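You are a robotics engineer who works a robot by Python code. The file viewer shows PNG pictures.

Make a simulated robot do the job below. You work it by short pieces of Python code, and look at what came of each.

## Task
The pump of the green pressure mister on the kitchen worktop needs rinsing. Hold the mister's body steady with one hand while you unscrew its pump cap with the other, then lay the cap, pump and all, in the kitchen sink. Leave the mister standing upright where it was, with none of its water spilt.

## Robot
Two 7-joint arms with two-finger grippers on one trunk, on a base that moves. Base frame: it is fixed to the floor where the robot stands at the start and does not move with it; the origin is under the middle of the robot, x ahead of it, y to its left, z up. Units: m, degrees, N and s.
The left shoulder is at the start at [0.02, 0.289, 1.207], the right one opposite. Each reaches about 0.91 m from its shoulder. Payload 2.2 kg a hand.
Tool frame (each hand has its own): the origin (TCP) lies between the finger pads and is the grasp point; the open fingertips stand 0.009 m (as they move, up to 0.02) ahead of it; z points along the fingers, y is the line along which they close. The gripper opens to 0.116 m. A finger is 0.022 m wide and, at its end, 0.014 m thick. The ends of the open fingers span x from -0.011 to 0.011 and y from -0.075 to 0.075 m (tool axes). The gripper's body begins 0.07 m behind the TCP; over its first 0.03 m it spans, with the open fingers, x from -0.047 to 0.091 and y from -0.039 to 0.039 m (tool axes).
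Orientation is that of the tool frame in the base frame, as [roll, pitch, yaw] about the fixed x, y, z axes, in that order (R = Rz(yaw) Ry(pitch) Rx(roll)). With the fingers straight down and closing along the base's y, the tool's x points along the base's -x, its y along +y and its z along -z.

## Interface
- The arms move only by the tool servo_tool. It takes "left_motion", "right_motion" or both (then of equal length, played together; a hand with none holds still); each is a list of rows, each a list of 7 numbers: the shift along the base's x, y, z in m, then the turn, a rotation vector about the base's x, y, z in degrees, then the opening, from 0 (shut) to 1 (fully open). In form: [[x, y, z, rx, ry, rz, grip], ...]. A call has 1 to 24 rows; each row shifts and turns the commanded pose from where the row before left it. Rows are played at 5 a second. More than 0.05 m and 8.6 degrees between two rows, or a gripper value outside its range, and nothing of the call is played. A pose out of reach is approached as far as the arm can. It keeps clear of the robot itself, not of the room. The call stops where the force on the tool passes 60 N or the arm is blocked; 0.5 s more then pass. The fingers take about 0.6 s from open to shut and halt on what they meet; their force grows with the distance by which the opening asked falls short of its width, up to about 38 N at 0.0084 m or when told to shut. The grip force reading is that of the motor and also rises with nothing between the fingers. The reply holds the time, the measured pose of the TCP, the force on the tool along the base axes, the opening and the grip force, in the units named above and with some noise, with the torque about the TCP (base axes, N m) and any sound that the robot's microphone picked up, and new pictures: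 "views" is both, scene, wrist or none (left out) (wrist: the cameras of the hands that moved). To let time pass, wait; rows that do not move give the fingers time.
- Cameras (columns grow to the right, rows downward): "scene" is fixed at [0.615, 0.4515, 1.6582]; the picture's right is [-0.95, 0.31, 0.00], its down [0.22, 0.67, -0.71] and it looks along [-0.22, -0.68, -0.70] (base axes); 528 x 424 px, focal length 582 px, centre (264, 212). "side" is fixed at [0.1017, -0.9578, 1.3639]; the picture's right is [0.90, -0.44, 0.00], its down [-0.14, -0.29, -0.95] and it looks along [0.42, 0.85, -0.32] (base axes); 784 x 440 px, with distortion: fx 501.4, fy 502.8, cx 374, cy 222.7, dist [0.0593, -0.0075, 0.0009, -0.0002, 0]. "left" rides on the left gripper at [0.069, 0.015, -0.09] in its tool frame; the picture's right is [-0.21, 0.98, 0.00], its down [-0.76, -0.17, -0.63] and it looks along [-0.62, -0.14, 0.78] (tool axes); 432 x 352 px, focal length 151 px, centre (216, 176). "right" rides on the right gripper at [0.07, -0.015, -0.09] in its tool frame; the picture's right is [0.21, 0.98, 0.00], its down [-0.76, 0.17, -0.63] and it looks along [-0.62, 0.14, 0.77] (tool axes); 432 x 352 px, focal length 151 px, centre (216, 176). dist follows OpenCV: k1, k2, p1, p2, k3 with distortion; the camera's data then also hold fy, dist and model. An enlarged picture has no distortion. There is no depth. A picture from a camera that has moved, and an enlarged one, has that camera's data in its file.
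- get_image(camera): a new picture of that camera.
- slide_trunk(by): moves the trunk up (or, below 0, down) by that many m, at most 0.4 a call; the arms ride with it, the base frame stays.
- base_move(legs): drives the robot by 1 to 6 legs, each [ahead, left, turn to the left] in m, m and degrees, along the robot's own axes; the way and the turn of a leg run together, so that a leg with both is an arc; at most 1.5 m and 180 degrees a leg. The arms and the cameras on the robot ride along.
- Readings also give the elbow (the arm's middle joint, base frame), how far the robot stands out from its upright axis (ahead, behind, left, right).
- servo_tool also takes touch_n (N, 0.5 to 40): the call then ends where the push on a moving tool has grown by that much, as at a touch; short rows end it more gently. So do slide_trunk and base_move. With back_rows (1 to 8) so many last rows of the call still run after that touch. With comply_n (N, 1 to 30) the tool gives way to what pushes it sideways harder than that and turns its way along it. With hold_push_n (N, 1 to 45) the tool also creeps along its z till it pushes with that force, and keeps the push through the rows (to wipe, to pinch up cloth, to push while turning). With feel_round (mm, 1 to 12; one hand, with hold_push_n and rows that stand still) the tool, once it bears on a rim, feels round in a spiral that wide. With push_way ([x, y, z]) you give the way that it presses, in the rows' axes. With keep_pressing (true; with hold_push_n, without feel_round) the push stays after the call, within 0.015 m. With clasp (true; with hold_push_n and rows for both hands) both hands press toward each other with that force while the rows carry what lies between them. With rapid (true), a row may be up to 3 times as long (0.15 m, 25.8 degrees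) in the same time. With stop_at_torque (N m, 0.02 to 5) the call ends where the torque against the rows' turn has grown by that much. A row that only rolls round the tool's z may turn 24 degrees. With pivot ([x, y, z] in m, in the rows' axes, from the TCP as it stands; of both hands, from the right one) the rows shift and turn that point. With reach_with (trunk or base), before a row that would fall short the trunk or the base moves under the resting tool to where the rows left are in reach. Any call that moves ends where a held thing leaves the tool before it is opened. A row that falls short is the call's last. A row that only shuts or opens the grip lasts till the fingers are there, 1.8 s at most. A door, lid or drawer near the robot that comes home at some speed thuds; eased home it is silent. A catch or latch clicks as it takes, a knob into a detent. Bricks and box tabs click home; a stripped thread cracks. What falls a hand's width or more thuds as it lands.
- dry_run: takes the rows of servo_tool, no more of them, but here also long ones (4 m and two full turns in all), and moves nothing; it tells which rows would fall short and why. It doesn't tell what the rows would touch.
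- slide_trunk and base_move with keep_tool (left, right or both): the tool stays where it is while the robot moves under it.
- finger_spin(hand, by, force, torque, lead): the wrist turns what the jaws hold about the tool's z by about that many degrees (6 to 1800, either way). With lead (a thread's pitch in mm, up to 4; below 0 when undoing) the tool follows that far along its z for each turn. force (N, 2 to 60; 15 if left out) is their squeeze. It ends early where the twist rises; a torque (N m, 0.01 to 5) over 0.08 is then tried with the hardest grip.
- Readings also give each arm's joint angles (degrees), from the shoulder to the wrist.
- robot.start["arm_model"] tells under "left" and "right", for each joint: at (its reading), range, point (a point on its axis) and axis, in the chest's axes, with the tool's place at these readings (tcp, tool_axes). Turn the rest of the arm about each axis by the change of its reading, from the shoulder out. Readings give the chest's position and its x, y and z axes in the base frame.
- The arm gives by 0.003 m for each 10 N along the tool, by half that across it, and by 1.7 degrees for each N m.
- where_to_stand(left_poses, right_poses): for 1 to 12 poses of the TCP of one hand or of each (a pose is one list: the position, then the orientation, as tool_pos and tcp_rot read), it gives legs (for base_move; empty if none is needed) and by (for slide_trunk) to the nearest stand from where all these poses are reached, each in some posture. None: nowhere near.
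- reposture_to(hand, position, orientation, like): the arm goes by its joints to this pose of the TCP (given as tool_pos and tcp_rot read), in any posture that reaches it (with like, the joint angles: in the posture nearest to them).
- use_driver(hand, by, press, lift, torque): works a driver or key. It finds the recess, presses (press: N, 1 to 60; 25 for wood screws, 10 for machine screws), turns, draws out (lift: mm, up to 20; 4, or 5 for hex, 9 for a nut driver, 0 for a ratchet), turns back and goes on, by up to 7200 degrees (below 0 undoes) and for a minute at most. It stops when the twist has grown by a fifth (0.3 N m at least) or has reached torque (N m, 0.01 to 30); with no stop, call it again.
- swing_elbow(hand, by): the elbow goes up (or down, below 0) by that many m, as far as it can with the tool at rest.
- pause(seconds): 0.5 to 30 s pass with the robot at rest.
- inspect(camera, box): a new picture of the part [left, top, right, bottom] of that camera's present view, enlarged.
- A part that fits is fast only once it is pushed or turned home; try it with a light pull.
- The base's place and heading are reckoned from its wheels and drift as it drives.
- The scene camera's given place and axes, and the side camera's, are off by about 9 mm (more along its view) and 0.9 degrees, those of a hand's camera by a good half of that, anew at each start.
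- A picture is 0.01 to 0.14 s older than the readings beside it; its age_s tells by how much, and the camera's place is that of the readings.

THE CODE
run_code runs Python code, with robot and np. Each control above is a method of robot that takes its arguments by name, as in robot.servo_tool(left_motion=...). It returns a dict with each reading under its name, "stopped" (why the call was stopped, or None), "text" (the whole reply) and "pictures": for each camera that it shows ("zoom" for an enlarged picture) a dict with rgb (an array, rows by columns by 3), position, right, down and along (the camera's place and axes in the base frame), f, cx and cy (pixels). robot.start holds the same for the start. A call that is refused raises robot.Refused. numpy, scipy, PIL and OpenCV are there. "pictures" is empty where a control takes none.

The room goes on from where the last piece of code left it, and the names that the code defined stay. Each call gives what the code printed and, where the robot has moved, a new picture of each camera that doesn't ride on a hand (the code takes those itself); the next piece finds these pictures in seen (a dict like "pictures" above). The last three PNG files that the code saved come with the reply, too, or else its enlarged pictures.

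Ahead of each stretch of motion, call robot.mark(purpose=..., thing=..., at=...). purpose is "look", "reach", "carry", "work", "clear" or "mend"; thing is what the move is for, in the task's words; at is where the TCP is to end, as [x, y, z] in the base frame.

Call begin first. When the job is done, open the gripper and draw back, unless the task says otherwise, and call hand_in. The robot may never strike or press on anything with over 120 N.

Request:
begin()

```text
The code runs in /workdir/runs/start0.
clock: 0.0
left_tool_pos: [0.4602, 0.1109, 1.3418]
left_tcp_rot: [180.0, 0.1, -179.9]
left_force: [0.3, -0.3, -1.0]
left_wrist_torque: [0.01, 0.02, -0.01]
left_finger_gap: 0.1142
left_gripper_force: 0.0
left_joint angles: [150.4, 12.7, 53.9, 78.0, -30.9, -92.3, 46.6]
left_elbow: [0.2147, 0.3433, 1.5107]
right_tool_pos: [0.3651, -0.1669, 1.2717]
right_tcp_rot: [180.0, 0.0, 180.0]
right_force: [0.7, 0.6, 0.4]
right_wrist_torque: [-0.01, -0.02, 0.04]
right_finger_gap: 0.1144
right_gripper_force: 0.0
right_joint angles: [170.0, 17.0, 36.4, 109.9, -20.5, -72.9, 41.5]
right_elbow: [0.106, -0.3777, 1.5505]
trunk travel left (down, up): [-0.35, 0.14]
robot x, y, heading: [-0.0024, -0.0036, 0.2]
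stands out: [0.515, 0.275, 0.426, 0.452]
chest position: [0.0047, 0.0002, 1.2058]
chest axes: [[1.0, 0.0, -0.0032], [0.0, 1.0, 0.0004], [0.0032, -0.0004, 1.0]]
at 0 s; pictures: scene, side
```

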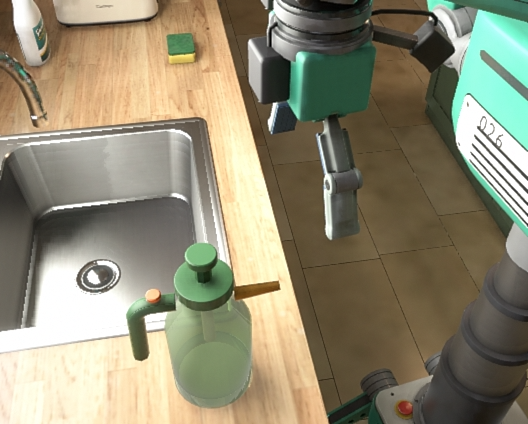

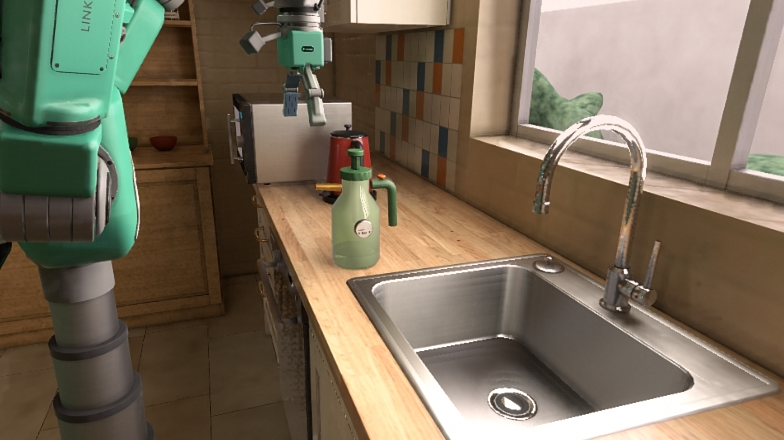

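```python
from PIL import Image
import json
print(robot.start.keys())
print(robot.start['arm_model'])
for k,v in robot.start['pictures'].items():
    print(k,{a:b for a,b in v.items() if a!='rgb'})
def save(p,name,scale=1):
    im=Image.fromarray(p['rgb'])
    if scale!=1: im=im.resize((int(im.width*scale),int(im.height*scale)),Image.LANCZOS)
    im.save(name)
z1=robot.inspect(camera='scene',box=[110,230,300,420])
z2=robot.inspect(camera='side',box=[290,130,430,280])
for z in (z1,z2):
    print({a:b for a,b in z['pictures']['zoom'].items() if a!='rgb'}, z['pictures']['zoom']['rgb'].shape)
save(z1['pictures']['zoom'],'z1.png');save(z2['pictures']['zoom'],'z2.png')
l=robot.get_image(camera='left');r=robot.get_image(camera='right')
Image.fromarray(np.hstack([l['pictures']['left']['rgb'],r['pictures']['right']['rgb']])).resize((1728,704),Image.LANCZOS).save('lr.png')
```

```text
dict_keys(['stopped', 'text', 'clock', 'left_tool_pos', 'left_tcp_rot', 'left_force', 'left_wrist_torque', 'left_finger_gap', 'left_gripper_force', 'left_joint angles', 'left_elbow', 'right_tool_pos', 'right_tcp_rot', 'right_force', 'right_wrist_torque', 'right_finger_gap', 'right_gripper_force', 'right_joint angles', 'right_elbow', 'trunk travel left (down, up)', 'robot x, y, heading', 'stands out', 'chest position', 'chest axes', 'pictures', 'arm_model'])
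{'left': {'at': [150.35, 12.7, 53.92, 78.02, -30.94, -92.3, 46.59], 'range': [[-66.0, 170.0], [-23.0, 147.0], [-147.0, 147.0], [2.0, 144.0], [-164.0, 164.0], [-115.0, 115.0], [-172.0, 172.0]], 'point': [[0.0162, 0.2161, 0.001], [0.0162, 0.289, 0.001], [0.0686, 0.3131, 0.0937], [0.2096, 0.3445, 0.3059], [0.2942, 0.2783, 0.3375], [0.4511, 0.1125, 0.3477], [0.4514, 0.1125, 0.2927]], 'axis': [[0.0, -1.0, 0.0004], [-0.8707, 0.0002, 0.4919], [-0.4799, -0.2202, -0.8493], [0.64, 0.5743, -0.5105], [-0.6866, 0.7256, -0.0445], [-0.7262, -0.6874, -0.0037], [-0.0057, 0.0007, 1.0]], 'slides': [False, False, False, False, False, False, False], 'tcp': [0.4523, 0.1124, 0.1401], 'tool_axes': [[-1.0, -0.0003, -0.0057], [-0.0003, 1.0, -0.0007], [0.0057, -0.0007, -1.0]]}, 'right': {'at': [170.02, 16.96, 36.44, 109.93, -20.53, -72.95, 41.51], 'range': [[-66.0, 170.0], [-23.0, 147.0], [-147.0, 147.0], [2.0, 144.0], [-164.0, 164.0], [-115.0, 115.0], [-172.0, 172.0]], 'point': [[0.0162, -0.2152, 0.0012], [0.0162, -0.2881, 0.0012], [0.034, -0.32, 0.1041], [0.1012, -0.3765, 0.3454], [0.1919, -0.3109, 0.3423], [0.3558, -0.1661, 0.2761], [0.3561, -0.1661, 0.2211]], 'axis': [[0.0, -1.0, 0.0004], [0.9854, -0.0001, -0.1702], [0.1628, -0.2914, 0.9426], [-0.5454, 0.7696, 0.3321], [0.7175, 0.6335, -0.2897], [0.6627, -0.7489, 0.0038], [0.0053, -0.0005, -1.0]], 'slides': [False, False, False, False, False, False, False], 'tcp': [0.3569, -0.1662, 0.0685], 'tool_axes': [[-1.0, 0.0001, -0.0053], [0.0001, 1.0, -0.0005], [0.0053, -0.0005, -1.0]]}}
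scene {'position': array([0.615 , 0.4515, 1.6582]), 'right': array([-0.9497,  0.3133,  0.    ]), 'down': array([ 0.2196,  0.6659, -0.713 ]), 'along': array([-0.2234, -0.6771, -0.7012]), 'f': 582.5, 'cx': 264.0, 'cy': 212.0, 'age_s': 0.1}
right {'position': array([ 0.2951, -0.1835,  1.3611]), 'right': array([-0.2145,  0.9767,  0.0012]), 'down': array([0.7568, 0.1655, 0.6324]), 'along': array([ 0.6174,  0.1366, -0.7747]), 'f': 151.0, 'cx': 216.0, 'cy': 176.0, 'age_s': 0.103}
left {'position': array([0.3907, 0.1256, 1.4314]), 'right': array([ 2.139e-01,  9.769e-01, -5.000e-04]), 'down': array([ 0.7574, -0.1655,  0.6317]), 'along': array([ 0.617 , -0.1355, -0.7753]), 'f': 151.0, 'cx': 216.0, 'cy': 176.0, 'age_s': 0.098}
side {'position': array([ 0.1017, -0.9578,  1.3639]), 'right': array([ 0.898, -0.44 ,  0.   ]), 'down': array([-0.141 , -0.2878, -0.9473]), 'along': array([ 0.4168,  0.8507, -0.3204]), 'f': 501.4, 'cx': 374.0, 'cy': 222.7, 'fy': 502.8, 'dist': array([ 0.0593, -0.0075,  0.0009, -0.0002,  0.    ]), 'model': 'radial', 'age_s': 0.089}
{'position': array([0.615 , 0.4515, 1.6582]), 'right': array([-0.9497,  0.3133,  0.    ]), 'down': array([ 0.2196,  0.6659, -0.713 ]), 'along': array([-0.2234, -0.6771, -0.7012]), 'f': 1299.8, 'cx': 395.7, 'cy': -40.2, 'age_s': 0.1} (424, 528, 3)
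{'position': array([ 0.1017, -0.9578,  1.3639]), 'right': array([ 0.898, -0.44 ,  0.   ]), 'down': array([-0.141 , -0.2878, -0.9473]), 'along': array([ 0.4168,  0.8507, -0.3204]), 'f': 1488.2, 'cx': 433.4, 'cy': 274.0, 'age_s': 0.089} (443, 784, 3)
at 0 s; pictures: z1.png, z2.png, lr.png
```

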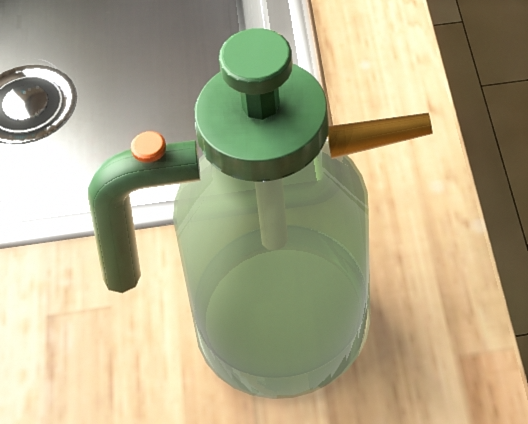

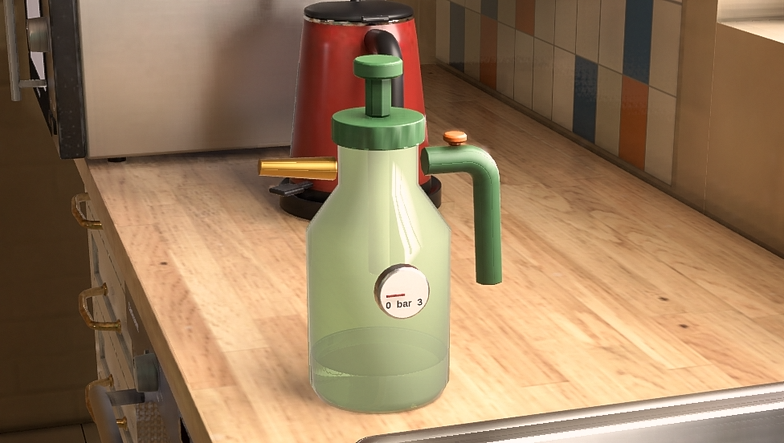

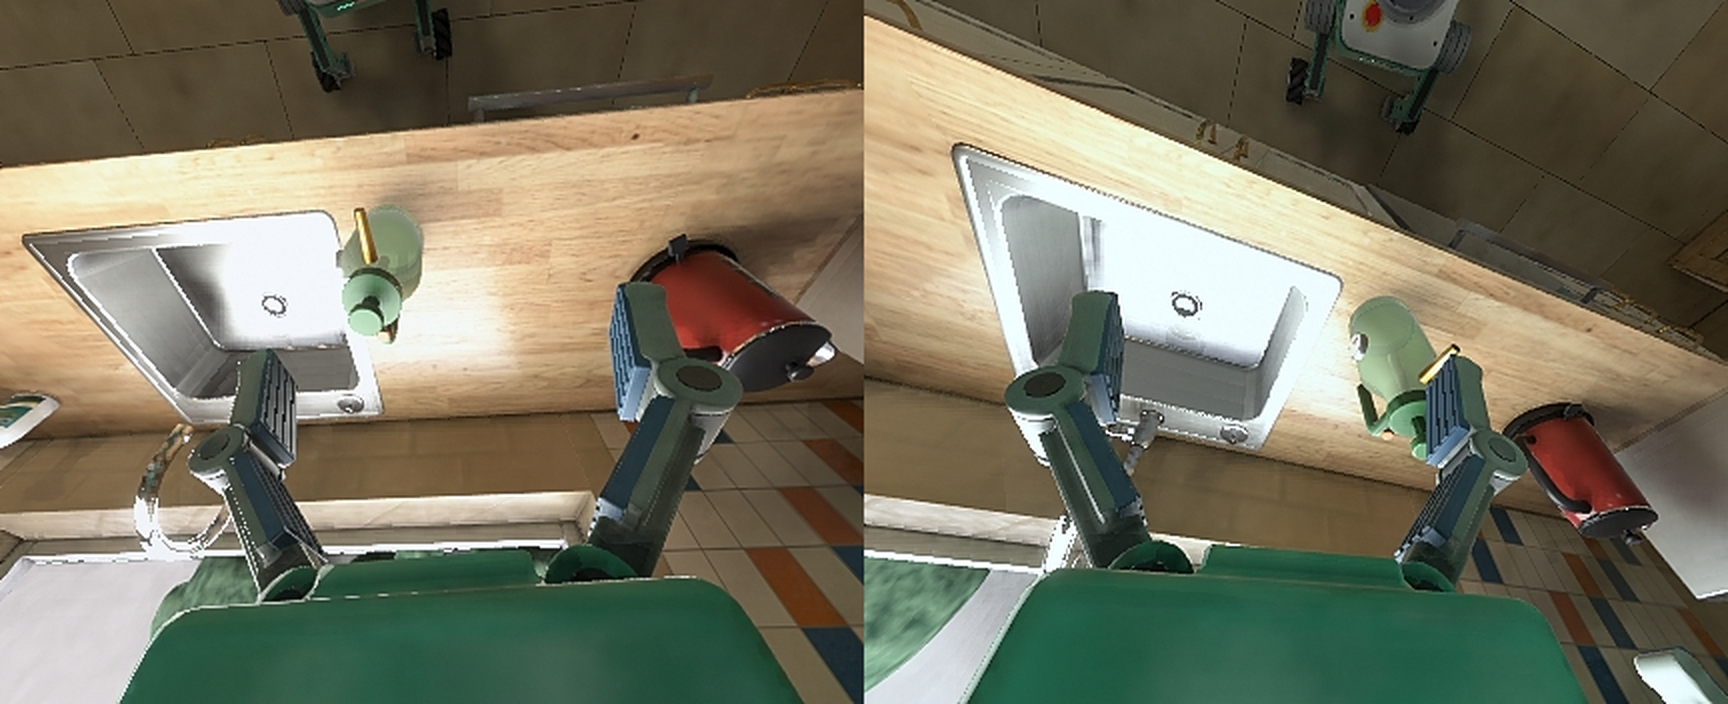

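```python
Z={}
def zoom(cam,box,name):
    z=robot.inspect(camera=cam,box=box)['pictures']['zoom']
    Z[name]=z
    save(z,name+'.png')
    print(name,{a:b for a,b in z.items() if a!='rgb'},z['rgb'].shape)
    return z
zoom('side',[335,205,395,250],'g')
zoom('side',[300,135,420,205],'sc')
zoom('scene',[150,235,260,325],'cc')
```

```text
g {'position': array([ 0.1017, -0.9578,  1.3639]), 'right': array([ 0.898, -0.44 ,  0.   ]), 'down': array([-0.141 , -0.2878, -0.9473]), 'along': array([ 0.4168,  0.8507, -0.3204]), 'f': 4951.8, 'cx': 480.7, 'cy': 174.2, 'age_s': 0.089} (443, 784, 3)
sc {'position': array([ 0.1017, -0.9578,  1.3639]), 'right': array([ 0.898, -0.44 ,  0.   ]), 'down': array([-0.141 , -0.2878, -0.9473]), 'along': array([ 0.4168,  0.8507, -0.3204]), 'f': 3190.4, 'cx': 480.7, 'cy': 555.6, 'age_s': 0.089} (443, 784, 3)
cc {'position': array([0.615 , 0.4515, 1.6582]), 'right': array([-0.9497,  0.3133,  0.    ]), 'down': array([ 0.2196,  0.6659, -0.713 ]), 'along': array([-0.2234, -0.6771, -0.7012]), 'f': 2744.1, 'cx': 542.0, 'cy': -108.4, 'age_s': 0.1} (424, 528, 3)
at 0 s; pictures: g.png, sc.png, cc.png
```

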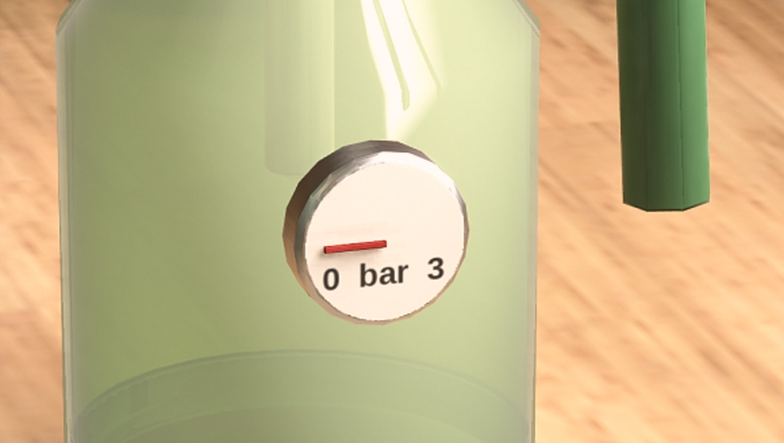

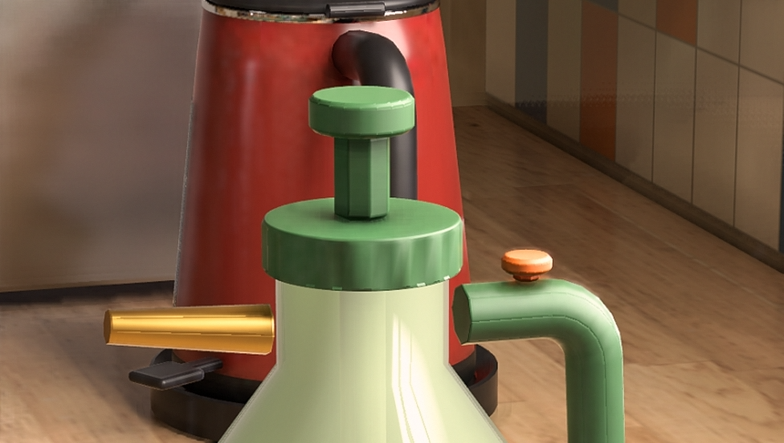

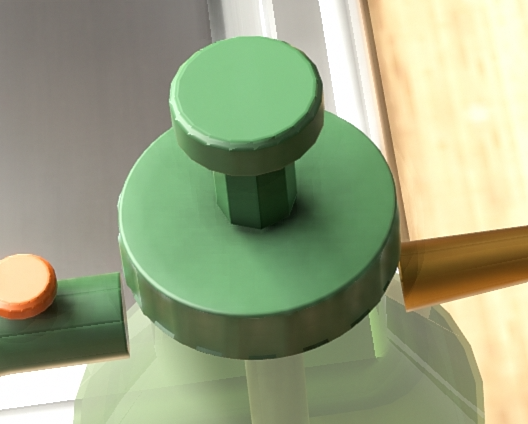

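```python
Z['z1']=z1['pictures']['zoom'];Z['z2']=z2['pictures']['zoom']
zoom('left',[160,90,230,180],'lz')
zoom('right',[230,135,320,235],'rz')
def ray(p,u,v):
    d=np.array(p['along'])+(u-p['cx'])/p['f']*np.array(p['right'])+(v-p['cy'])/p.get('fy',p['f'])*np.array(p['down'])
    return np.array(p['position']),d/np.linalg.norm(d)
def tri(*rs):
    A=np.zeros((3,3));b=np.zeros(3)
    for o,d in rs:
        M=np.eye(3)-np.outer(d,d);A+=M;b+=M@o
    x=np.linalg.solve(A,b)
    return x,[round(float(np.linalg.norm((np.eye(3)-np.outer(d,d))@(x-o))),4) for o,d in rs]
def onz(p,u,v,z):
    o,d=ray(p,u,v);return o+d*(z-o[2])/d[2]
def proj(p,X):
    d=np.array(X)-np.array(p['position']);w=d@np.array(p['along'])
    return np.array([p['cx']+p['f']*(d@np.array(p['right']))/w,p['cy']+p.get('fy',p['f'])*(d@np.array(p['down']))/w])
np.set_printoptions(precision=4,suppress=True)
print('knob top',tri(ray(Z['cc'],246,92),ray(Z['sc'],362,97)))
print('cap top',tri(ray(Z['cc'],259,208),ray(Z['sc'],362,217)))
print('nozzle tip',tri(ray(Z['z1'],431,123),ray(Z['sc'],107,327)))
print('button',tri(ray(Z['z1'],148,144),ray(Z['sc'],527,256)))
print('handle end',tri(ray(Z['z1'],122,284),ray(Z['z2'],489,282)))
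```

```text
lz {'position': array([0.3907, 0.1256, 1.4314]), 'right': array([ 2.139e-01,  9.769e-01, -5.000e-04]), 'down': array([ 0.7574, -0.1655,  0.6317]), 'along': array([ 0.617 , -0.1355, -0.7753]), 'f': 590.4, 'cx': 298.1, 'cy': 336.4, 'age_s': 0.098} (352, 432, 3)
rz {'position': array([ 0.2951, -0.1835,  1.3611]), 'right': array([-0.2145,  0.9767,  0.0012]), 'down': array([0.7568, 0.1655, 0.6324]), 'along': array([ 0.6174,  0.1366, -0.7747]), 'f': 531.4, 'cx': 8.3, 'cy': 144.3, 'age_s': 0.103} (352, 432, 3)
knob top (array([0.5421, 0.0213, 1.1659]), [0.0049, 0.0049])
cap top (array([0.5423, 0.0228, 1.1242]), [0.005, 0.005])
nozzle tip (array([0.4521, 0.034 , 1.092 ]), [0.0044, 0.0044])
button (array([0.602 , 0.0136, 1.107 ]), [0.0059, 0.0059])
handle end (array([0.6331, 0.0133, 0.9852]), [0.0065, 0.0065])
at 0 s; pictures: lz.png, rz.png
```

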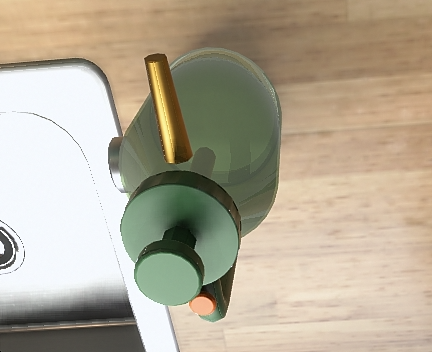

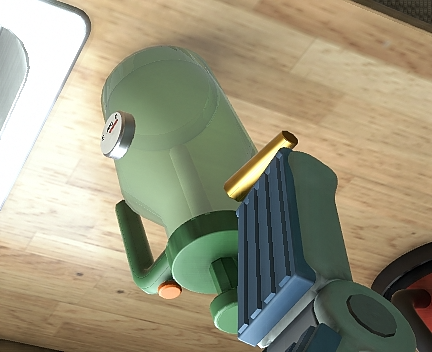

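```python
def montage(names,out,cols=2):
    ims=[Z[n]['rgb'] for n in names]
    h=max(i.shape[0] for i in ims);w=max(i.shape[1] for i in ims)
    rows=(len(ims)+cols-1)//cols
    M=np.zeros((rows*h,cols*w,3),np.uint8)
    for k,i in enumerate(ims):
        M[(k//cols)*h:(k//cols)*h+i.shape[0],(k%cols)*w:(k%cols)*w+i.shape[1]]=i
    Image.fromarray(M).save(out)
def zq(cam,box,name):
    Z[name]=robot.inspect(camera=cam,box=box)['pictures']['zoom'];return Z[name]
zq('side',[330,190,784,440],'s_sink'); save(Z['s_sink'],'a.png',2)
zq('scene',[0,90,300,360],'c_sink'); save(Z['c_sink'],'b.png',2)
zq('left',[0,80,220,260],'l_sink');zq('right',[30,60,260,245],'r_sink')
montage(['l_sink','r_sink'],'c.png')
Image.open('c.png').resize((1728,704),Image.LANCZOS).save('c.png')
```

```text
at 0 s; pictures: a.png, b.png, c.png
```

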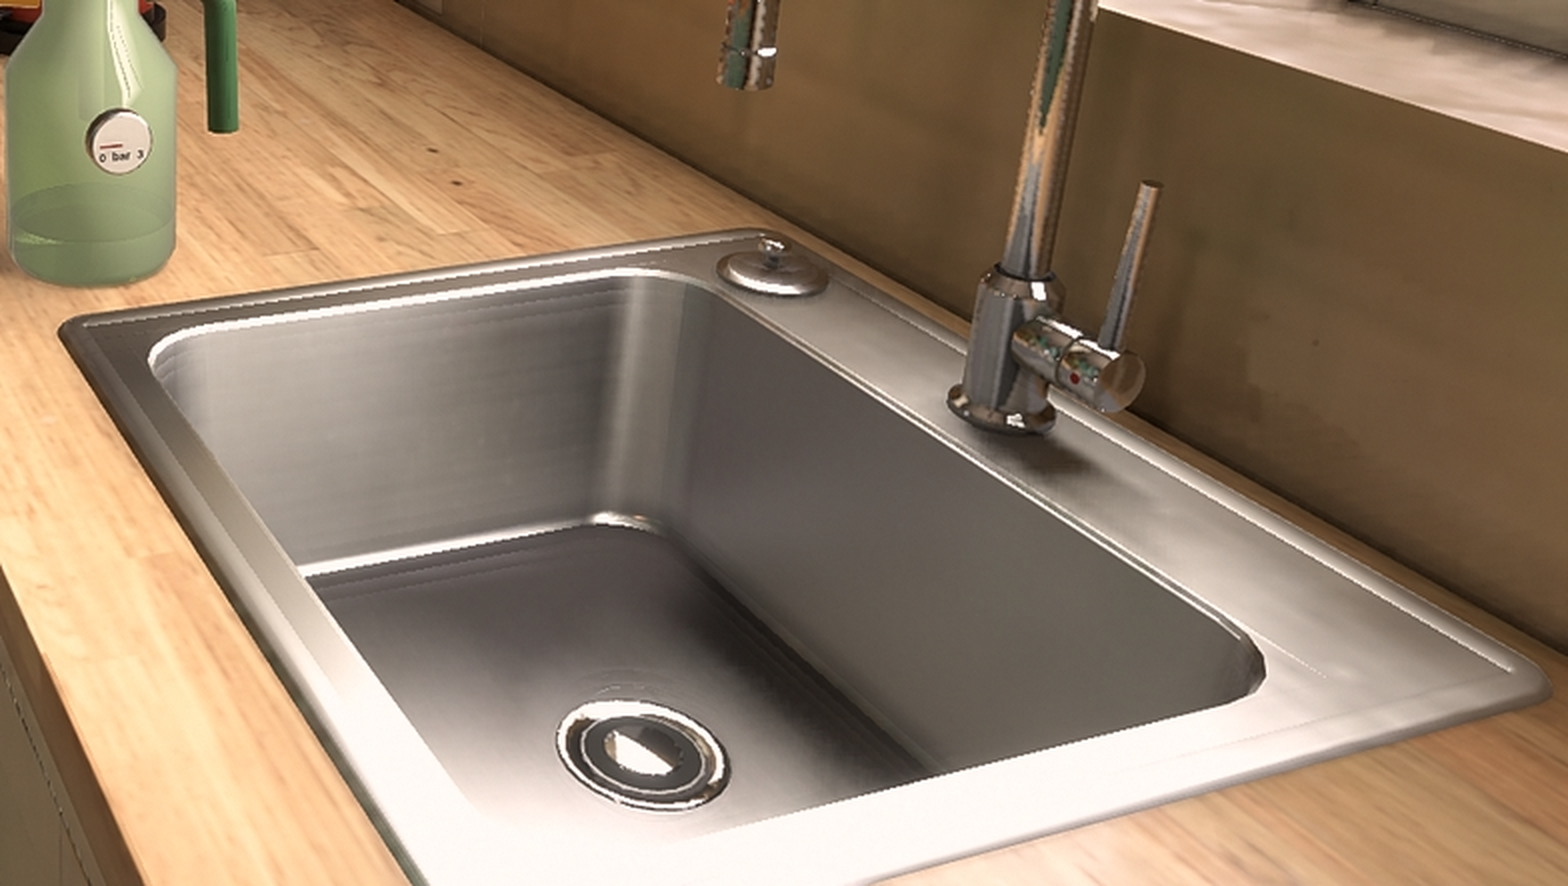

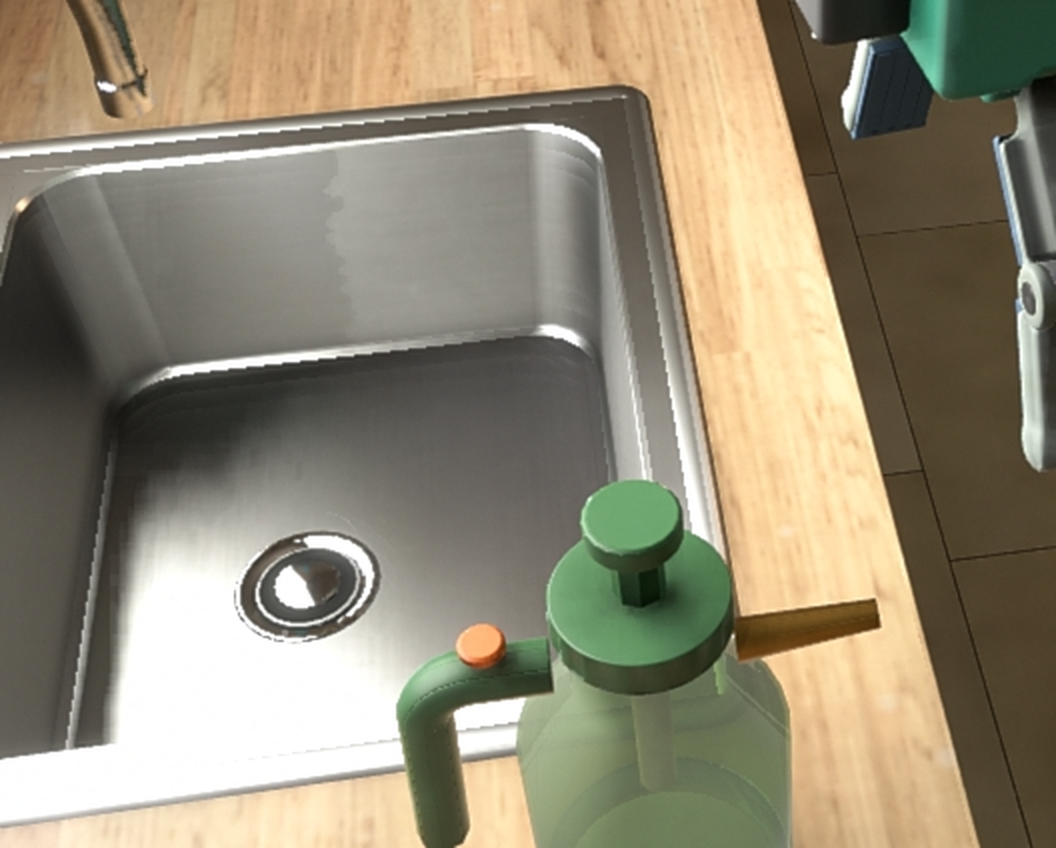

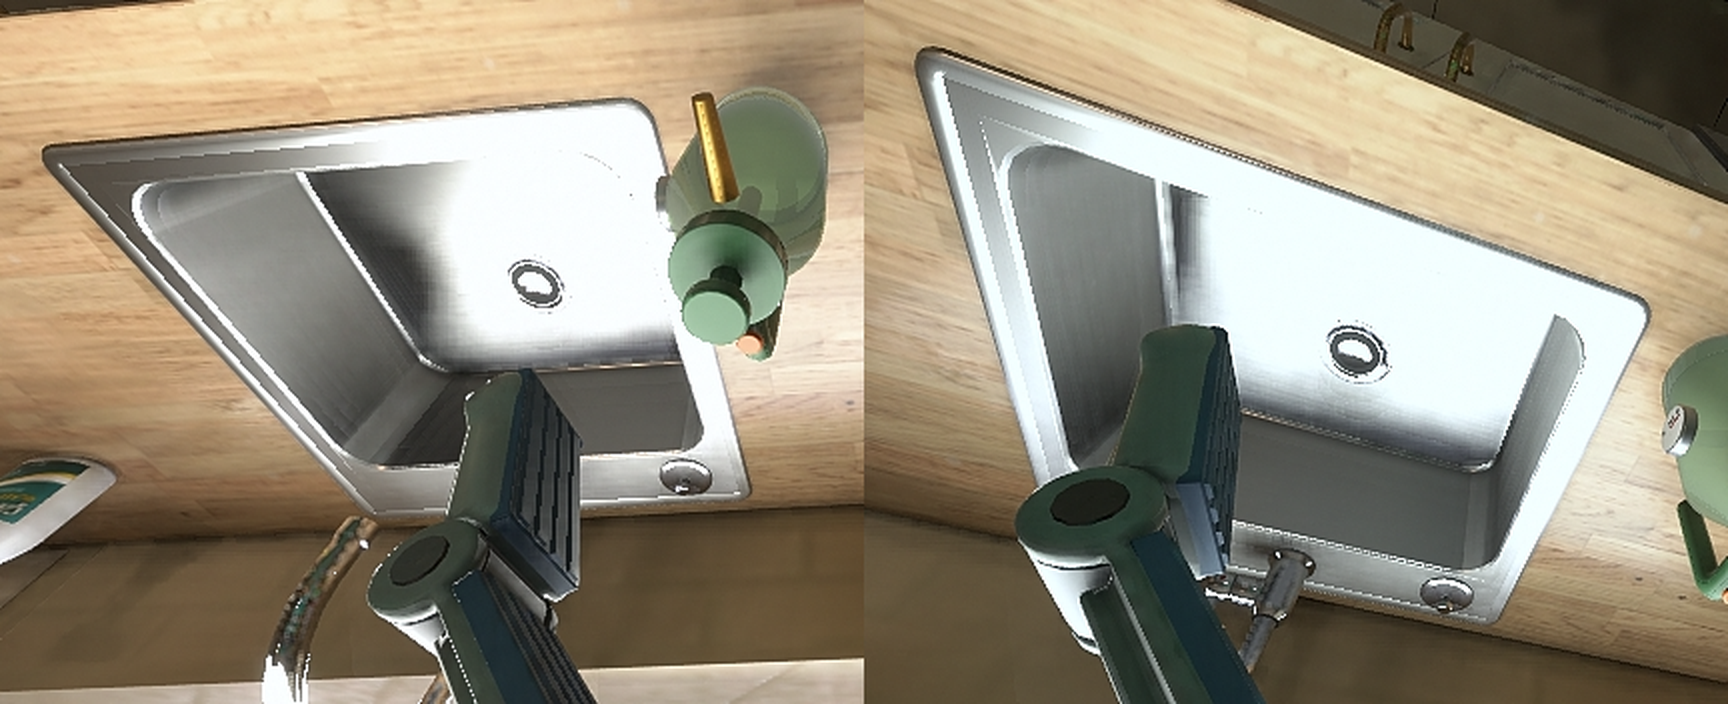

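```python
from scipy.optimize import least_squares
from scipy.spatial.transform import Rotation as Rot
camof={'cc':'scene','z1':'scene','c_sink':'scene','sc':'side','z2':'side','g':'side','s_sink':'side','lz':'left','l_sink':'left','rz':'right','r_sink':'right'}
obs={
'knob':[('cc',246,92),('sc',362,97),('lz',168,278)],
'captop':[('cc',259,208),('sc',362,217),('lz',179.5,235)],
'button':[('z1',148,144),('sc',527,256),('lz',202,305),('rz',169,292)],
'nozzle':[('z1',431,123),('sc',107,327),('lz',155,57),('rz',290,137)],
'gauge':[('g',385,240),('rz',112,133)],
'hend':[('z1',122,283),('z2',489,281),('rz',122,205)],
'drain':[('s_sink',643/2,755/2),('c_sink',154,293),('l_sink',535/2,142),('r_sink',493/2,351/2)],
'plug':[('s_sink',386,136),('l_sink',343,238),('r_sink',291,297)],
'tap':[('s_sink',373,42),('c_sink',64,52),('l_sink',180,262)],
}
cams=['scene','side','left','right']
def adj(p,c):
    q=dict(p);R=Rot.from_rotvec(c[3:]).as_matrix()
    q['position']=np.array(p['position'])+c[:3]
    for k in('right','down','along'):q[k]=R@np.array(p[k])
    return q
names=list(obs)
X0=np.array([tri(*[ray(Z[n],u,v) for n,u,v in obs[k]])[0] for k in names])
def res(x):
    C=x[:24].reshape(4,6);X=x[24:].reshape(-1,3);r=[]
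    for i,c in enumerate(cams):
        s=1 if i<2 else .55
        r+=list(C[i,:3]/(0.006*s))+list(C[i,3:]/np.radians(0.55*s))
    for j,k in enumerate(names):
        for n,u,v in obs[k]:
            p=adj(Z[n],C[cams.index(camof[n])])
            sig=max(1.0,p['f']*0.001)*(2 if k in('tap','plug','hend') else 1)
            r+=list((proj(p,X[j])-[u,v])/sig)
    r+=list((X[0,:2]-X[1,:2])/0.0003)
    return np.array(r)
s=least_squares(res,np.r_[np.zeros(24),X0.ravel()])
C=s.x[:24].reshape(4,6);X=s.x[24:].reshape(-1,3)
cov=np.linalg.inv(s.jac.T@s.jac);sd=np.sqrt(np.diag(cov))[24:].reshape(-1,3)
print('cost',s.cost)
for c,v in zip(cams,C):print(c,v[:3],np.degrees(v[3:]))
for k,v,e in zip(names,X,sd):print(k,v,e)
CC=dict(zip(cams,C))
def A(n): return adj(Z[n],CC[camof[n]])
ax=X[0,:2]
def sil(n,u,v,ax=ax):
    # distance of a pixel's ray from the vertical axis, and the height there
    o,d=ray(A(n),u,v);h=d[:2]/np.linalg.norm(d[:2]);w=ax-o[:2]
    t=(w@h)/np.linalg.norm(d[:2]);return round(float(h[0]*w[1]-h[1]*w[0]),4),round(float(o[2]+t*d[2]),4)
for n,u,v in [('g',56,40),('g',540,35),('g',63,430),('g',537,430),('z2',307,238),('z2',451,235),('z2',311,375),('z2',448,378),('sc',262,225),('sc',464,222),('sc',263,268),('sc',462,266),('sc',276,300),('sc',448,300),('sc',277,362),('sc',449,362),('sc',309,100),('sc',415,100),('sc',309,126),('z1',174,215),('z1',369,205),('z1',198,345),('z1',370,320),('g',266,165),('g',335,165),('cc',119,215),('cc',400,205)]:
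    print(n,u,v,sil(n,u,v))
```

```text
cost 7.104942353287737
scene [-0.001  -0.0021 -0.0008] [ 0.1349 -0.0686  0.003 ]
side [ 0.0019 -0.0014  0.0024] [-0.0681 -0.5898 -0.2354]
left [ 0.0023  0.0004 -0.0003] [ 0.2792 -0.0894  0.025 ]
right [-0.0026  0.0007 -0.0002] [-0.1863  0.1563  0.0689]
knob [0.5469 0.0234 1.1704] [0.0027 0.0025 0.003 ]
captop [0.5468 0.0233 1.1272] [0.0027 0.0025 0.0032]
button [0.6072 0.0147 1.1116] [0.003  0.0026 0.0032]
nozzle [0.4579 0.0362 1.096 ] [0.0025 0.0026 0.0033]
gauge [ 0.5391 -0.0404  1.011 ] [0.0031 0.0029 0.0037]
hend [0.6385 0.0111 0.9887] [0.0034 0.003  0.0041]
drain [ 0.6991 -0.3596  0.7412] [0.0042 0.0035 0.0053]
plug [ 0.9221 -0.1981  0.919 ] [0.0063 0.0043 0.0054]
tap [ 0.7114 -0.3641  1.1188] [0.0038 0.0037 0.0035]
g 56 40 (-0.0545, 1.0388)
g 540 35 (0.0553, 1.0399)
g 63 430 (-0.0545, 0.9441)
g 537 430 (0.0559, 0.9437)
z2 307 238 (-0.0536, 1.0354)
z2 451 235 (0.0551, 1.0377)
z2 311 375 (-0.0524, 0.9239)
z2 448 378 (0.0544, 0.9209)
sc 262 225 (-0.0342, 1.1259)
sc 464 222 (0.0352, 1.1271)
sc 263 268 (-0.034, 1.1108)
sc 462 266 (0.0346, 1.1116)
sc 276 300 (-0.0297, 1.0994)
sc 448 300 (0.0299, 1.0994)
sc 277 362 (-0.0296, 1.0772)
sc 449 362 (0.0304, 1.0772)
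sc 309 100 (-0.0178, 1.169)
sc 415 100 (0.0182, 1.1691)
sc 309 126 (-0.0178, 1.1601)
z1 174 215 (-0.0548, 1.0547)
z1 369 205 (0.0544, 1.0387)
z1 198 345 (-0.0567, 0.9138)
z1 370 320 (0.0532, 0.9118)
g 266 165 (-0.0071, 1.008)
g 335 165 (0.0087, 1.008)
cc 119 215 (-0.0339, 1.1345)
cc 400 205 (0.0345, 1.1248)
at 0 s; pictures: none, as the robot has not moved
```

```python
# worktop height from the bottle's foot
for z in (0.90,0.905,0.91,0.915):
    print(z,[round(float(np.linalg.norm(onz(A(n),u,v,z)[:2]-ax)),4) for n,u,v in [('z2',379,413),('z1',280,398),('lz',218,47),('rz',160,46)]])
zt=0.91
print('inner rim side',[onz(A('s_sink'),u/2,v/2,zt)[:2] for u,v in [(200,328),(620,270),(730,297),(1240,632),(1230,700),(720,828),(470,800),(155,375)]])
print('inner rim scene',[onz(A('c_sink'),u/2,v/2,zt)[:2] for u,v in [(90,170),(530,126),(603,165),(648,470),(400,715),(50,755),(5,250)]])
print('floor scene',[onz(A('c_sink'),u/2,v/2,0.741)[:2] for u,v in [(170,380),(540,338),(597,370),(612,480),(110,430),(75,740)]])
print('floor side',[onz(A('s_sink'),u/2,v/2,0.741)[:2] for u,v in [(310,582),(600,525),(680,550),(920,770)]])
S=adj(robot.start['pictures']['scene'],CC['scene'])
print('edge',[onz(S,u,v,zt)[:2] for u,v in [(218,0),(270,205),(327,420)]])
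L0=adj(robot.start['pictures']['left'],CC['left'])
print('kettle base',[onz(L0,u,v,zt)[:2] for u,v in [(316,138),(340,120),(368,128)]])
print('pump end',sil('g',300,170))
zq('side',[220,0,380,135],'hand');save(Z['hand'],'a.png',1.5)
zq('scene',[230,0,480,250],'hand2');save(Z['hand2'],'b.png',1.5)
zq('side',[510,95,690,325],'tap');save(Z['tap'],'c.png',1.5)
```

```text
0.9 [0.022, 0.0448, 0.049, 0.0422]
0.905 [0.0333, 0.0472, 0.0502, 0.0449]
0.91 [0.0447, 0.0497, 0.0514, 0.0477]
0.915 [0.056, 0.0523, 0.0527, 0.0506]
inner rim side [array([ 0.5629, -0.1004]), array([ 0.8506, -0.1383]), array([ 0.885 , -0.2014]), array([ 0.8311, -0.5708]), array([ 0.7812, -0.5997]), array([ 0.5361, -0.5664]), array([ 0.4614, -0.5136]), array([ 0.511 , -0.1446])]
inner rim scene [array([ 0.7774, -0.6112]), array([ 0.4923, -0.5676]), array([ 0.4552, -0.5103]), array([ 0.4943, -0.2352]), array([ 0.6502, -0.1147]), array([ 0.814 , -0.1443]), array([ 0.8313, -0.5438])]
floor scene [array([ 0.7698, -0.5817]), array([ 0.51  , -0.5419]), array([ 0.478 , -0.4961]), array([ 0.4926, -0.3887]), array([ 0.8129, -0.5438]), array([ 0.8449, -0.2849])]
floor side [array([ 0.6229, -0.1401]), array([ 0.831, -0.165]), array([ 0.858 , -0.2114]), array([ 0.8245, -0.4332])]
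edge [array([ 0.2308, -1.1376]), array([ 0.3612, -0.2827]), array([0.4215, 0.1345])]
kettle base [array([0.7116, 0.4382]), array([0.6588, 0.5059]), array([0.7109, 0.6117])]
pump end (0.0007, 1.0068)
at 0 s; pictures: a.png, b.png, c.png
```

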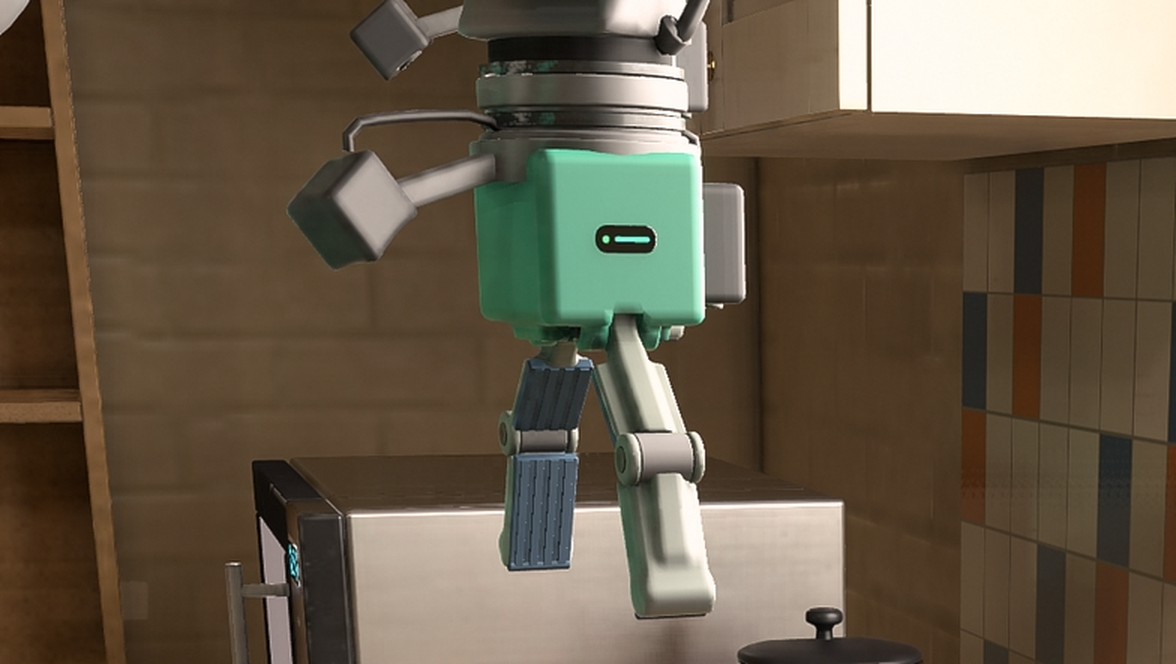

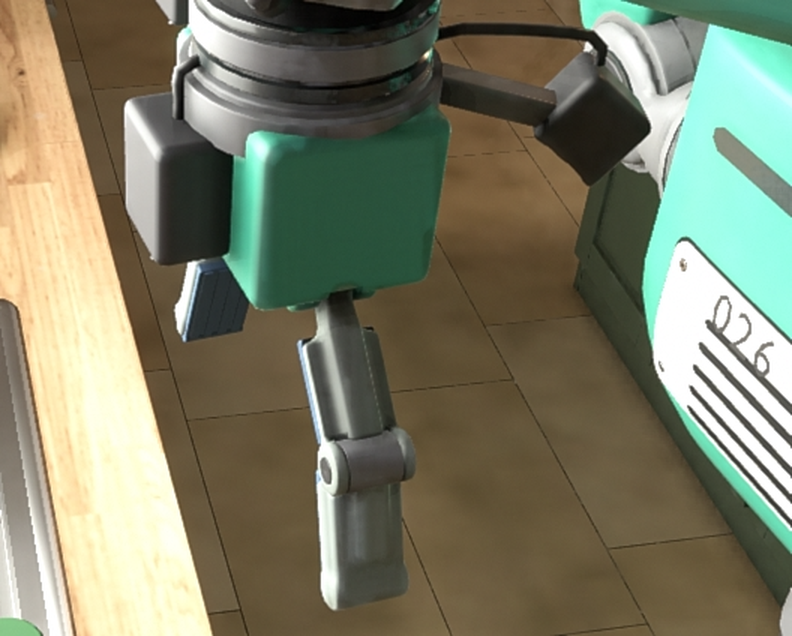

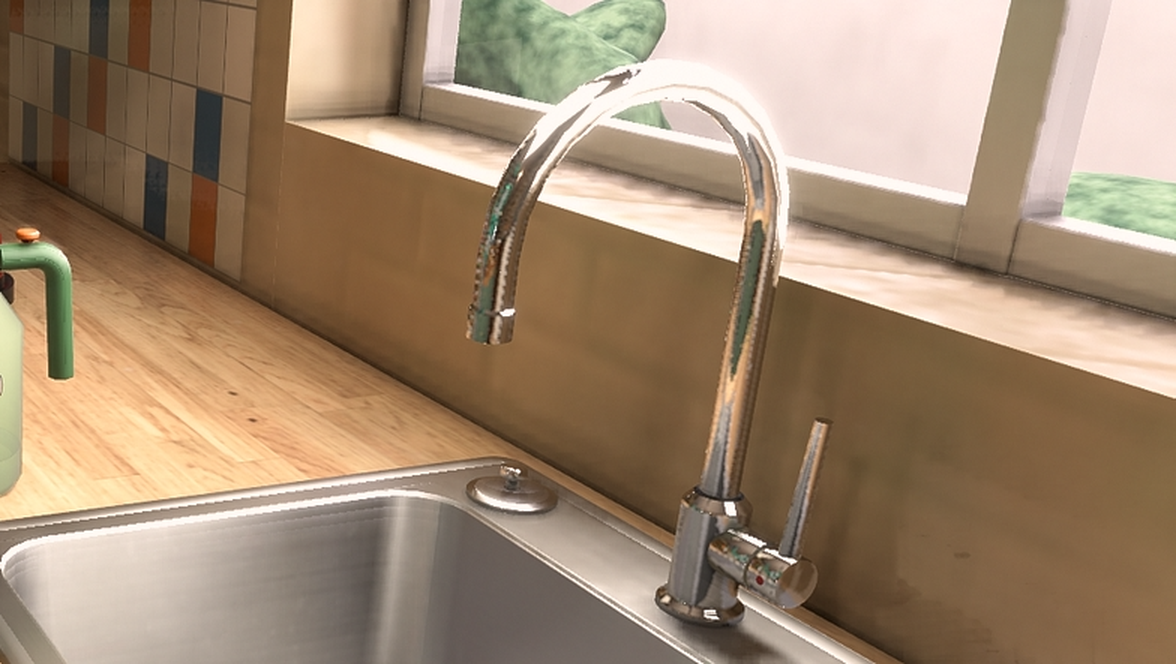

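```python
AM=robot.start['arm_model']
st=robot.start
def Rm(rpy): return Rot.from_euler('xyz',rpy,degrees=True).as_matrix()
def fk(h,q,st_=None):
    st_=st_ or st
    m=AM[h];R=np.eye(3);t=np.zeros(3);pts=[]
    for i in range(7):
        p=np.array(m['point'][i]);a=np.array(m['axis'][i]);a=a/np.linalg.norm(a)
        pts.append(R@p+t)
        Ri=Rot.from_rotvec(a*np.radians(q[i]-m['at'][i])).as_matrix()
        t=R@(p-Ri@p)+t;R=R@Ri
    Cx=np.array(st_['chest axes']).T;c=np.array(st_['chest position'])
    return Cx@(R@np.array(m['tcp'])+t)+c, Cx@R@np.array(m['tool_axes']).T, np.array([Cx@p+c for p in pts])
print(fk('left',st['left_joint angles'])[:2])
def ik(h,P,R,q0,w=0.002):
    lo,hi=np.array(AM[h]['range']).T
    def f(q):
        p,r,_=fk(h,q)
        return np.r_[(p-P)*10,Rot.from_matrix(r@R.T).as_rotvec(),w*np.radians(q-q0)]
    s=least_squares(f,np.clip(q0,lo+1.1,hi-1.1),bounds=(lo+1,hi-1))
    return s.x,np.linalg.norm(s.fun[:6])
def toolR(az,down):
    # tool z toward azimuth az, 'down' degrees under the level; tool x (camera) on top
    a,d=np.radians([az,down])
    z=np.array([np.cos(a)*np.cos(d),np.sin(a)*np.cos(d),-np.sin(d)])
    x=np.array([np.cos(a)*np.sin(d),np.sin(a)*np.sin(d),np.cos(d)])
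    return np.c_[x,np.cross(z,x),z]
def track(h,q,poses):
    out=[]
    for P,R in poses:
        q,e=ik(h,P,R,np.array(q,float));out.append((q,e))
    return out
def lerp(P0,R0,P1,R1,n):
    rv=Rot.from_matrix(R1@R0.T).as_rotvec()
    return [(P0+(P1-P0)*k/n,Rot.from_rotvec(rv*k/n).as_matrix()@R0) for k in range(1,n+1)]
def rows_from(P0,R0,poses,grip):
    rows=[];g=np.broadcast_to(grip,len(poses))
    for (P,R),gi in zip(poses,g):
        rows.append([*map(float,P-P0),*map(float,Rot.from_matrix(R@R0.T).as_rotvec(degrees=True)),float(gi)]);P0,R0=P,R
    return rows
PL,RL=np.array(st['left_tool_pos']),Rm(st['left_tcp_rot'])
PR,RR=np.array(st['right_tool_pos']),Rm(st['right_tcp_rot'])
for az in (-75,-60,-45):
    Rg=toolR(az,10);Pg=np.array([ax[0],ax[1],0.98]);Pp=Pg-0.11*Rg[:,2]
    poses=lerp(PL,RL,Pp,Rg,20)+lerp(Pp,Rg,Pg,Rg,4)
    o=track('left',st['left_joint angles'],poses)
    print(az,'err',max(e for q,e in o).round(3),o[9][0].round(),o[19][0].round(),o[-1][0].round(),fk('left',o[-1][0])[2][[3,5]])
    print(robot.dry_run(left_motion=rows_from(PL,RL,poses,1))['text'])
```

```text
(array([0.4574, 0.1126, 1.3449]), array([[-1.    , -0.0009,  0.003 ],
       [-0.0009,  1.    , -0.0008],
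       [-0.003 , -0.0008, -1.    ]]))
-75 err 0.0 [132.  32.  47.  95. -10. -58.  68.] [ 85.  52.  69. 105.  22. -23.  52.] [ 78.  37.  76.  96.  25. -16.  49.] [[0.3216 0.4845 1.1371]
 [0.4941 0.2208 1.0161]]
every row is in reach
-60 err 0.0 [136.  36.  45. 104. -11. -46.  73.] [ 60.  57.  96. 119.   1.   4.  65.] [ 62.  39.  95. 106.   2.   8.  65.] [[0.2888 0.4952 1.0681]
 [0.4448 0.2004 1.0161]]
every row is in reach
-45 err 0.0 [140.  37.  43. 112. -13. -33.  79.] [ 75.  52.  74. 130. -29.  37. 101.] [ 75.  36.  76. 112. -26.  35. 103.] [[0.32   0.4791 1.1176]
 [0.4024 0.1679 1.0161]]
every row is in reach
at 0 s; pictures: scene, side
```

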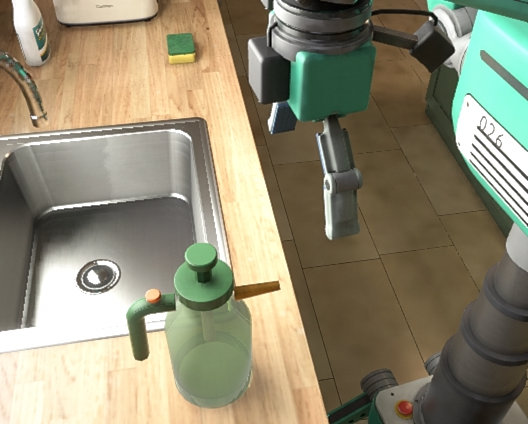

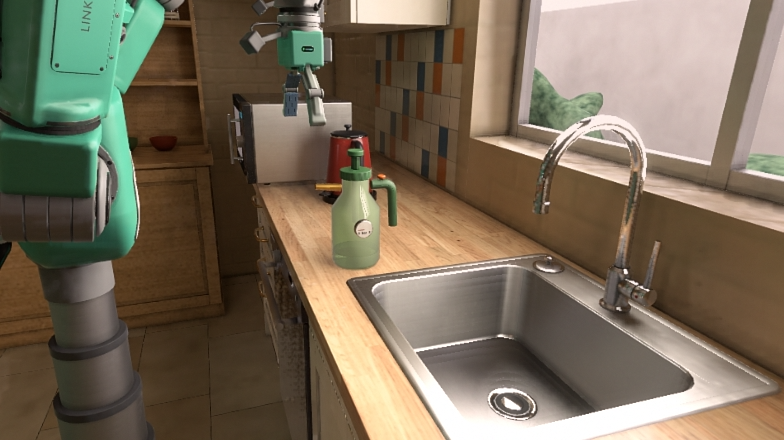

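```python
Pc=np.array([ax[0],ax[1],1.132])
for a in (60,112,180,270,330,380):
    rv=a-180
    poses=[(PR+(Pc-PR)*k/20,Rot.from_euler('z',rv*k/20,degrees=True).as_matrix()@RR) for k in range(1,21)]
    o=track('right',st['right_joint angles'],poses);print(a,o[-1][0].round(),round(o[-1][1],3))
# sink frame
th=np.radians(-8.3);U=np.array([np.cos(th),np.sin(th),0]);V=np.array([-np.sin(th),np.cos(th),0]);SC=np.array([0.670,-0.355,0])
for p in [(0.5629,-0.1004),(0.8506,-0.1383),(0.885,-0.2014),(0.8311,-0.5708),(0.7812,-0.5997),(0.5361,-0.5664),(0.4614,-0.5136),(0.511,-0.1446),(0.7698,-0.5817),(0.478,-0.4961),(0.831,-0.165),(0.8449,-0.2849),(0.699,-0.36)]:
    d=np.r_[p,0]-SC;print(np.round([d@U,d@V],3),end=' ')
print()
def sink_clear(p):
    d=p-SC;u,v=d@U,d@V
    hx=min(0.185-abs(u),0.228-abs(v))
    if p[2]>0.915: return np.hypot(max(hx,0),p[2]-0.915)
    return min(hx-0.015*(0.915-p[2])/0.17,p[2]-0.741)
def tap_clear(p):
    pts=[np.array([0.711,-0.364,z]) for z in np.linspace(1.119,1.2,5)]+[np.array([0.711,-0.364,1.2])+U*0.1*(1-np.cos(t))+[0,0,0.1*np.sin(t)] for t in np.linspace(0,np.pi,12)]
    return min(np.linalg.norm(p-x) for x in pts)-0.014
for az,down,u,v in [(70,25,-0.03,0.07),(81,25,-0.05,0.08),(60,25,0,0.06),(-75,25,-0.02,-0.07),(-65,25,0,-0.06),(-90,25,-0.06,-0.07),(-70,30,-0.03,-0.07)]:
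    R1=toolR(az,down);P1=SC+u*U+v*V+[0,0,0.741+0.125*np.sin(np.radians(down))+0.008]
    R0=toolR(az,90);P0=Pc+[0,0,0.12]
    a=az%360;q=np.array(st['right_joint angles'],float)
    poses=[(PR+(P0-PR)*k/20,Rot.from_euler('z',(a-180)*k/20,degrees=True).as_matrix()@RR) for k in range(1,21)]+lerp(P0,R0,P1,R1,20)
    o=track('right',q,poses);q,e=o[-1];pts=fk('right',q)[2]
    fa=[pts[5]+(pts[3]-pts[5])*t for t in np.linspace(0,1,12)]
    print(az,down,P1.round(3),q.round(),round(e,3),'wrist',pts[5].round(3),'elbow',pts[3].round(3),'axis clear',round(min(map(sink_clear,fa)),3),round(sink_clear(pts[5]),3),'tip',round(sink_clear(P1+0.125*R1[:,2]+[0,0,.1]),3))
```

```text
60 [138. -22.  22.  65.   0. -69. 150.] 0.0
112 [137. -22.  22.  65.  -0. -69.  99.] 0.0
180 [132. -13.  37.  65. -20. -71.  42.] 0.0
270 [124.  -5.  55.  65. -42. -77. -37.] 0.0
330 [118.  -2.  65.  65. -53. -82. -92.] 0.0
380 [ 115.   -1.   72.   65.  -60.  -86. -140.] 0.0
[-0.143  0.236] [0.147 0.241] [0.191 0.183] [ 0.191 -0.19 ] [ 0.145 -0.226] [-0.102 -0.229] [-0.184 -0.187] [-0.188  0.185] [ 0.131 -0.21 ] [-0.17  -0.167] [0.132 0.211] [0.163 0.095] [ 0.029 -0.001] 
70 25 [ 0.65  -0.281  0.802] [ 71.  34.  61.  45.  14. -53.  59.] 0.0 wrist [ 0.586 -0.458  0.89 ] elbow [ 0.316 -0.47   1.091] axis clear 0.052 0.112 tip 0.041
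81 25 [ 0.632 -0.269  0.802] [ 73.  29.  52.  37.  18. -66.  56.] 0.0 wrist [ 0.603 -0.454  0.89 ] elbow [ 0.332 -0.441  1.09 ] axis clear 0.059 0.118 tip 0.029
60 25 [ 0.679 -0.296  0.802] [ 68.  36.  71.  46.   9. -44.  64.] 0.0 wrist [ 0.585 -0.459  0.89 ] elbow [ 0.306 -0.477  1.08 ] axis clear 0.047 0.111 tip 0.057
-75 25 [ 0.64  -0.421  0.802] [ 86.  -1.   8.  53. -92. -68. -37.] 0.0 wrist [ 0.591 -0.24   0.89 ] elbow [ 0.382 -0.278  1.151] axis clear 0.058 0.088 tip 0.048
-65 25 [ 0.661 -0.414  0.802] [  87.   -0.    9.   57. -102.  -63.  -35.] 0.0 wrist [ 0.582 -0.244  0.89 ] elbow [ 0.383 -0.283  1.16 ] axis clear 0.053 0.079 tip 0.067
-90 25 [ 0.601 -0.416  0.802] [ 85.  -2.   9.  49. -80. -78. -36.] 0.0 wrist [ 0.6   -0.227  0.89 ] elbow [ 0.38  -0.271  1.141] axis clear 0.059 0.096 tip 0.04
-70 30 [ 0.63  -0.42   0.812] [ 93.   2.  10.  66. -98. -63. -33.] 0.0 wrist [ 0.569 -0.251  0.915] elbow [ 0.386 -0.295  1.196] axis clear 0.06 0.07 tip 0.057
at 0 s; pictures: none, as the robot has not moved
```

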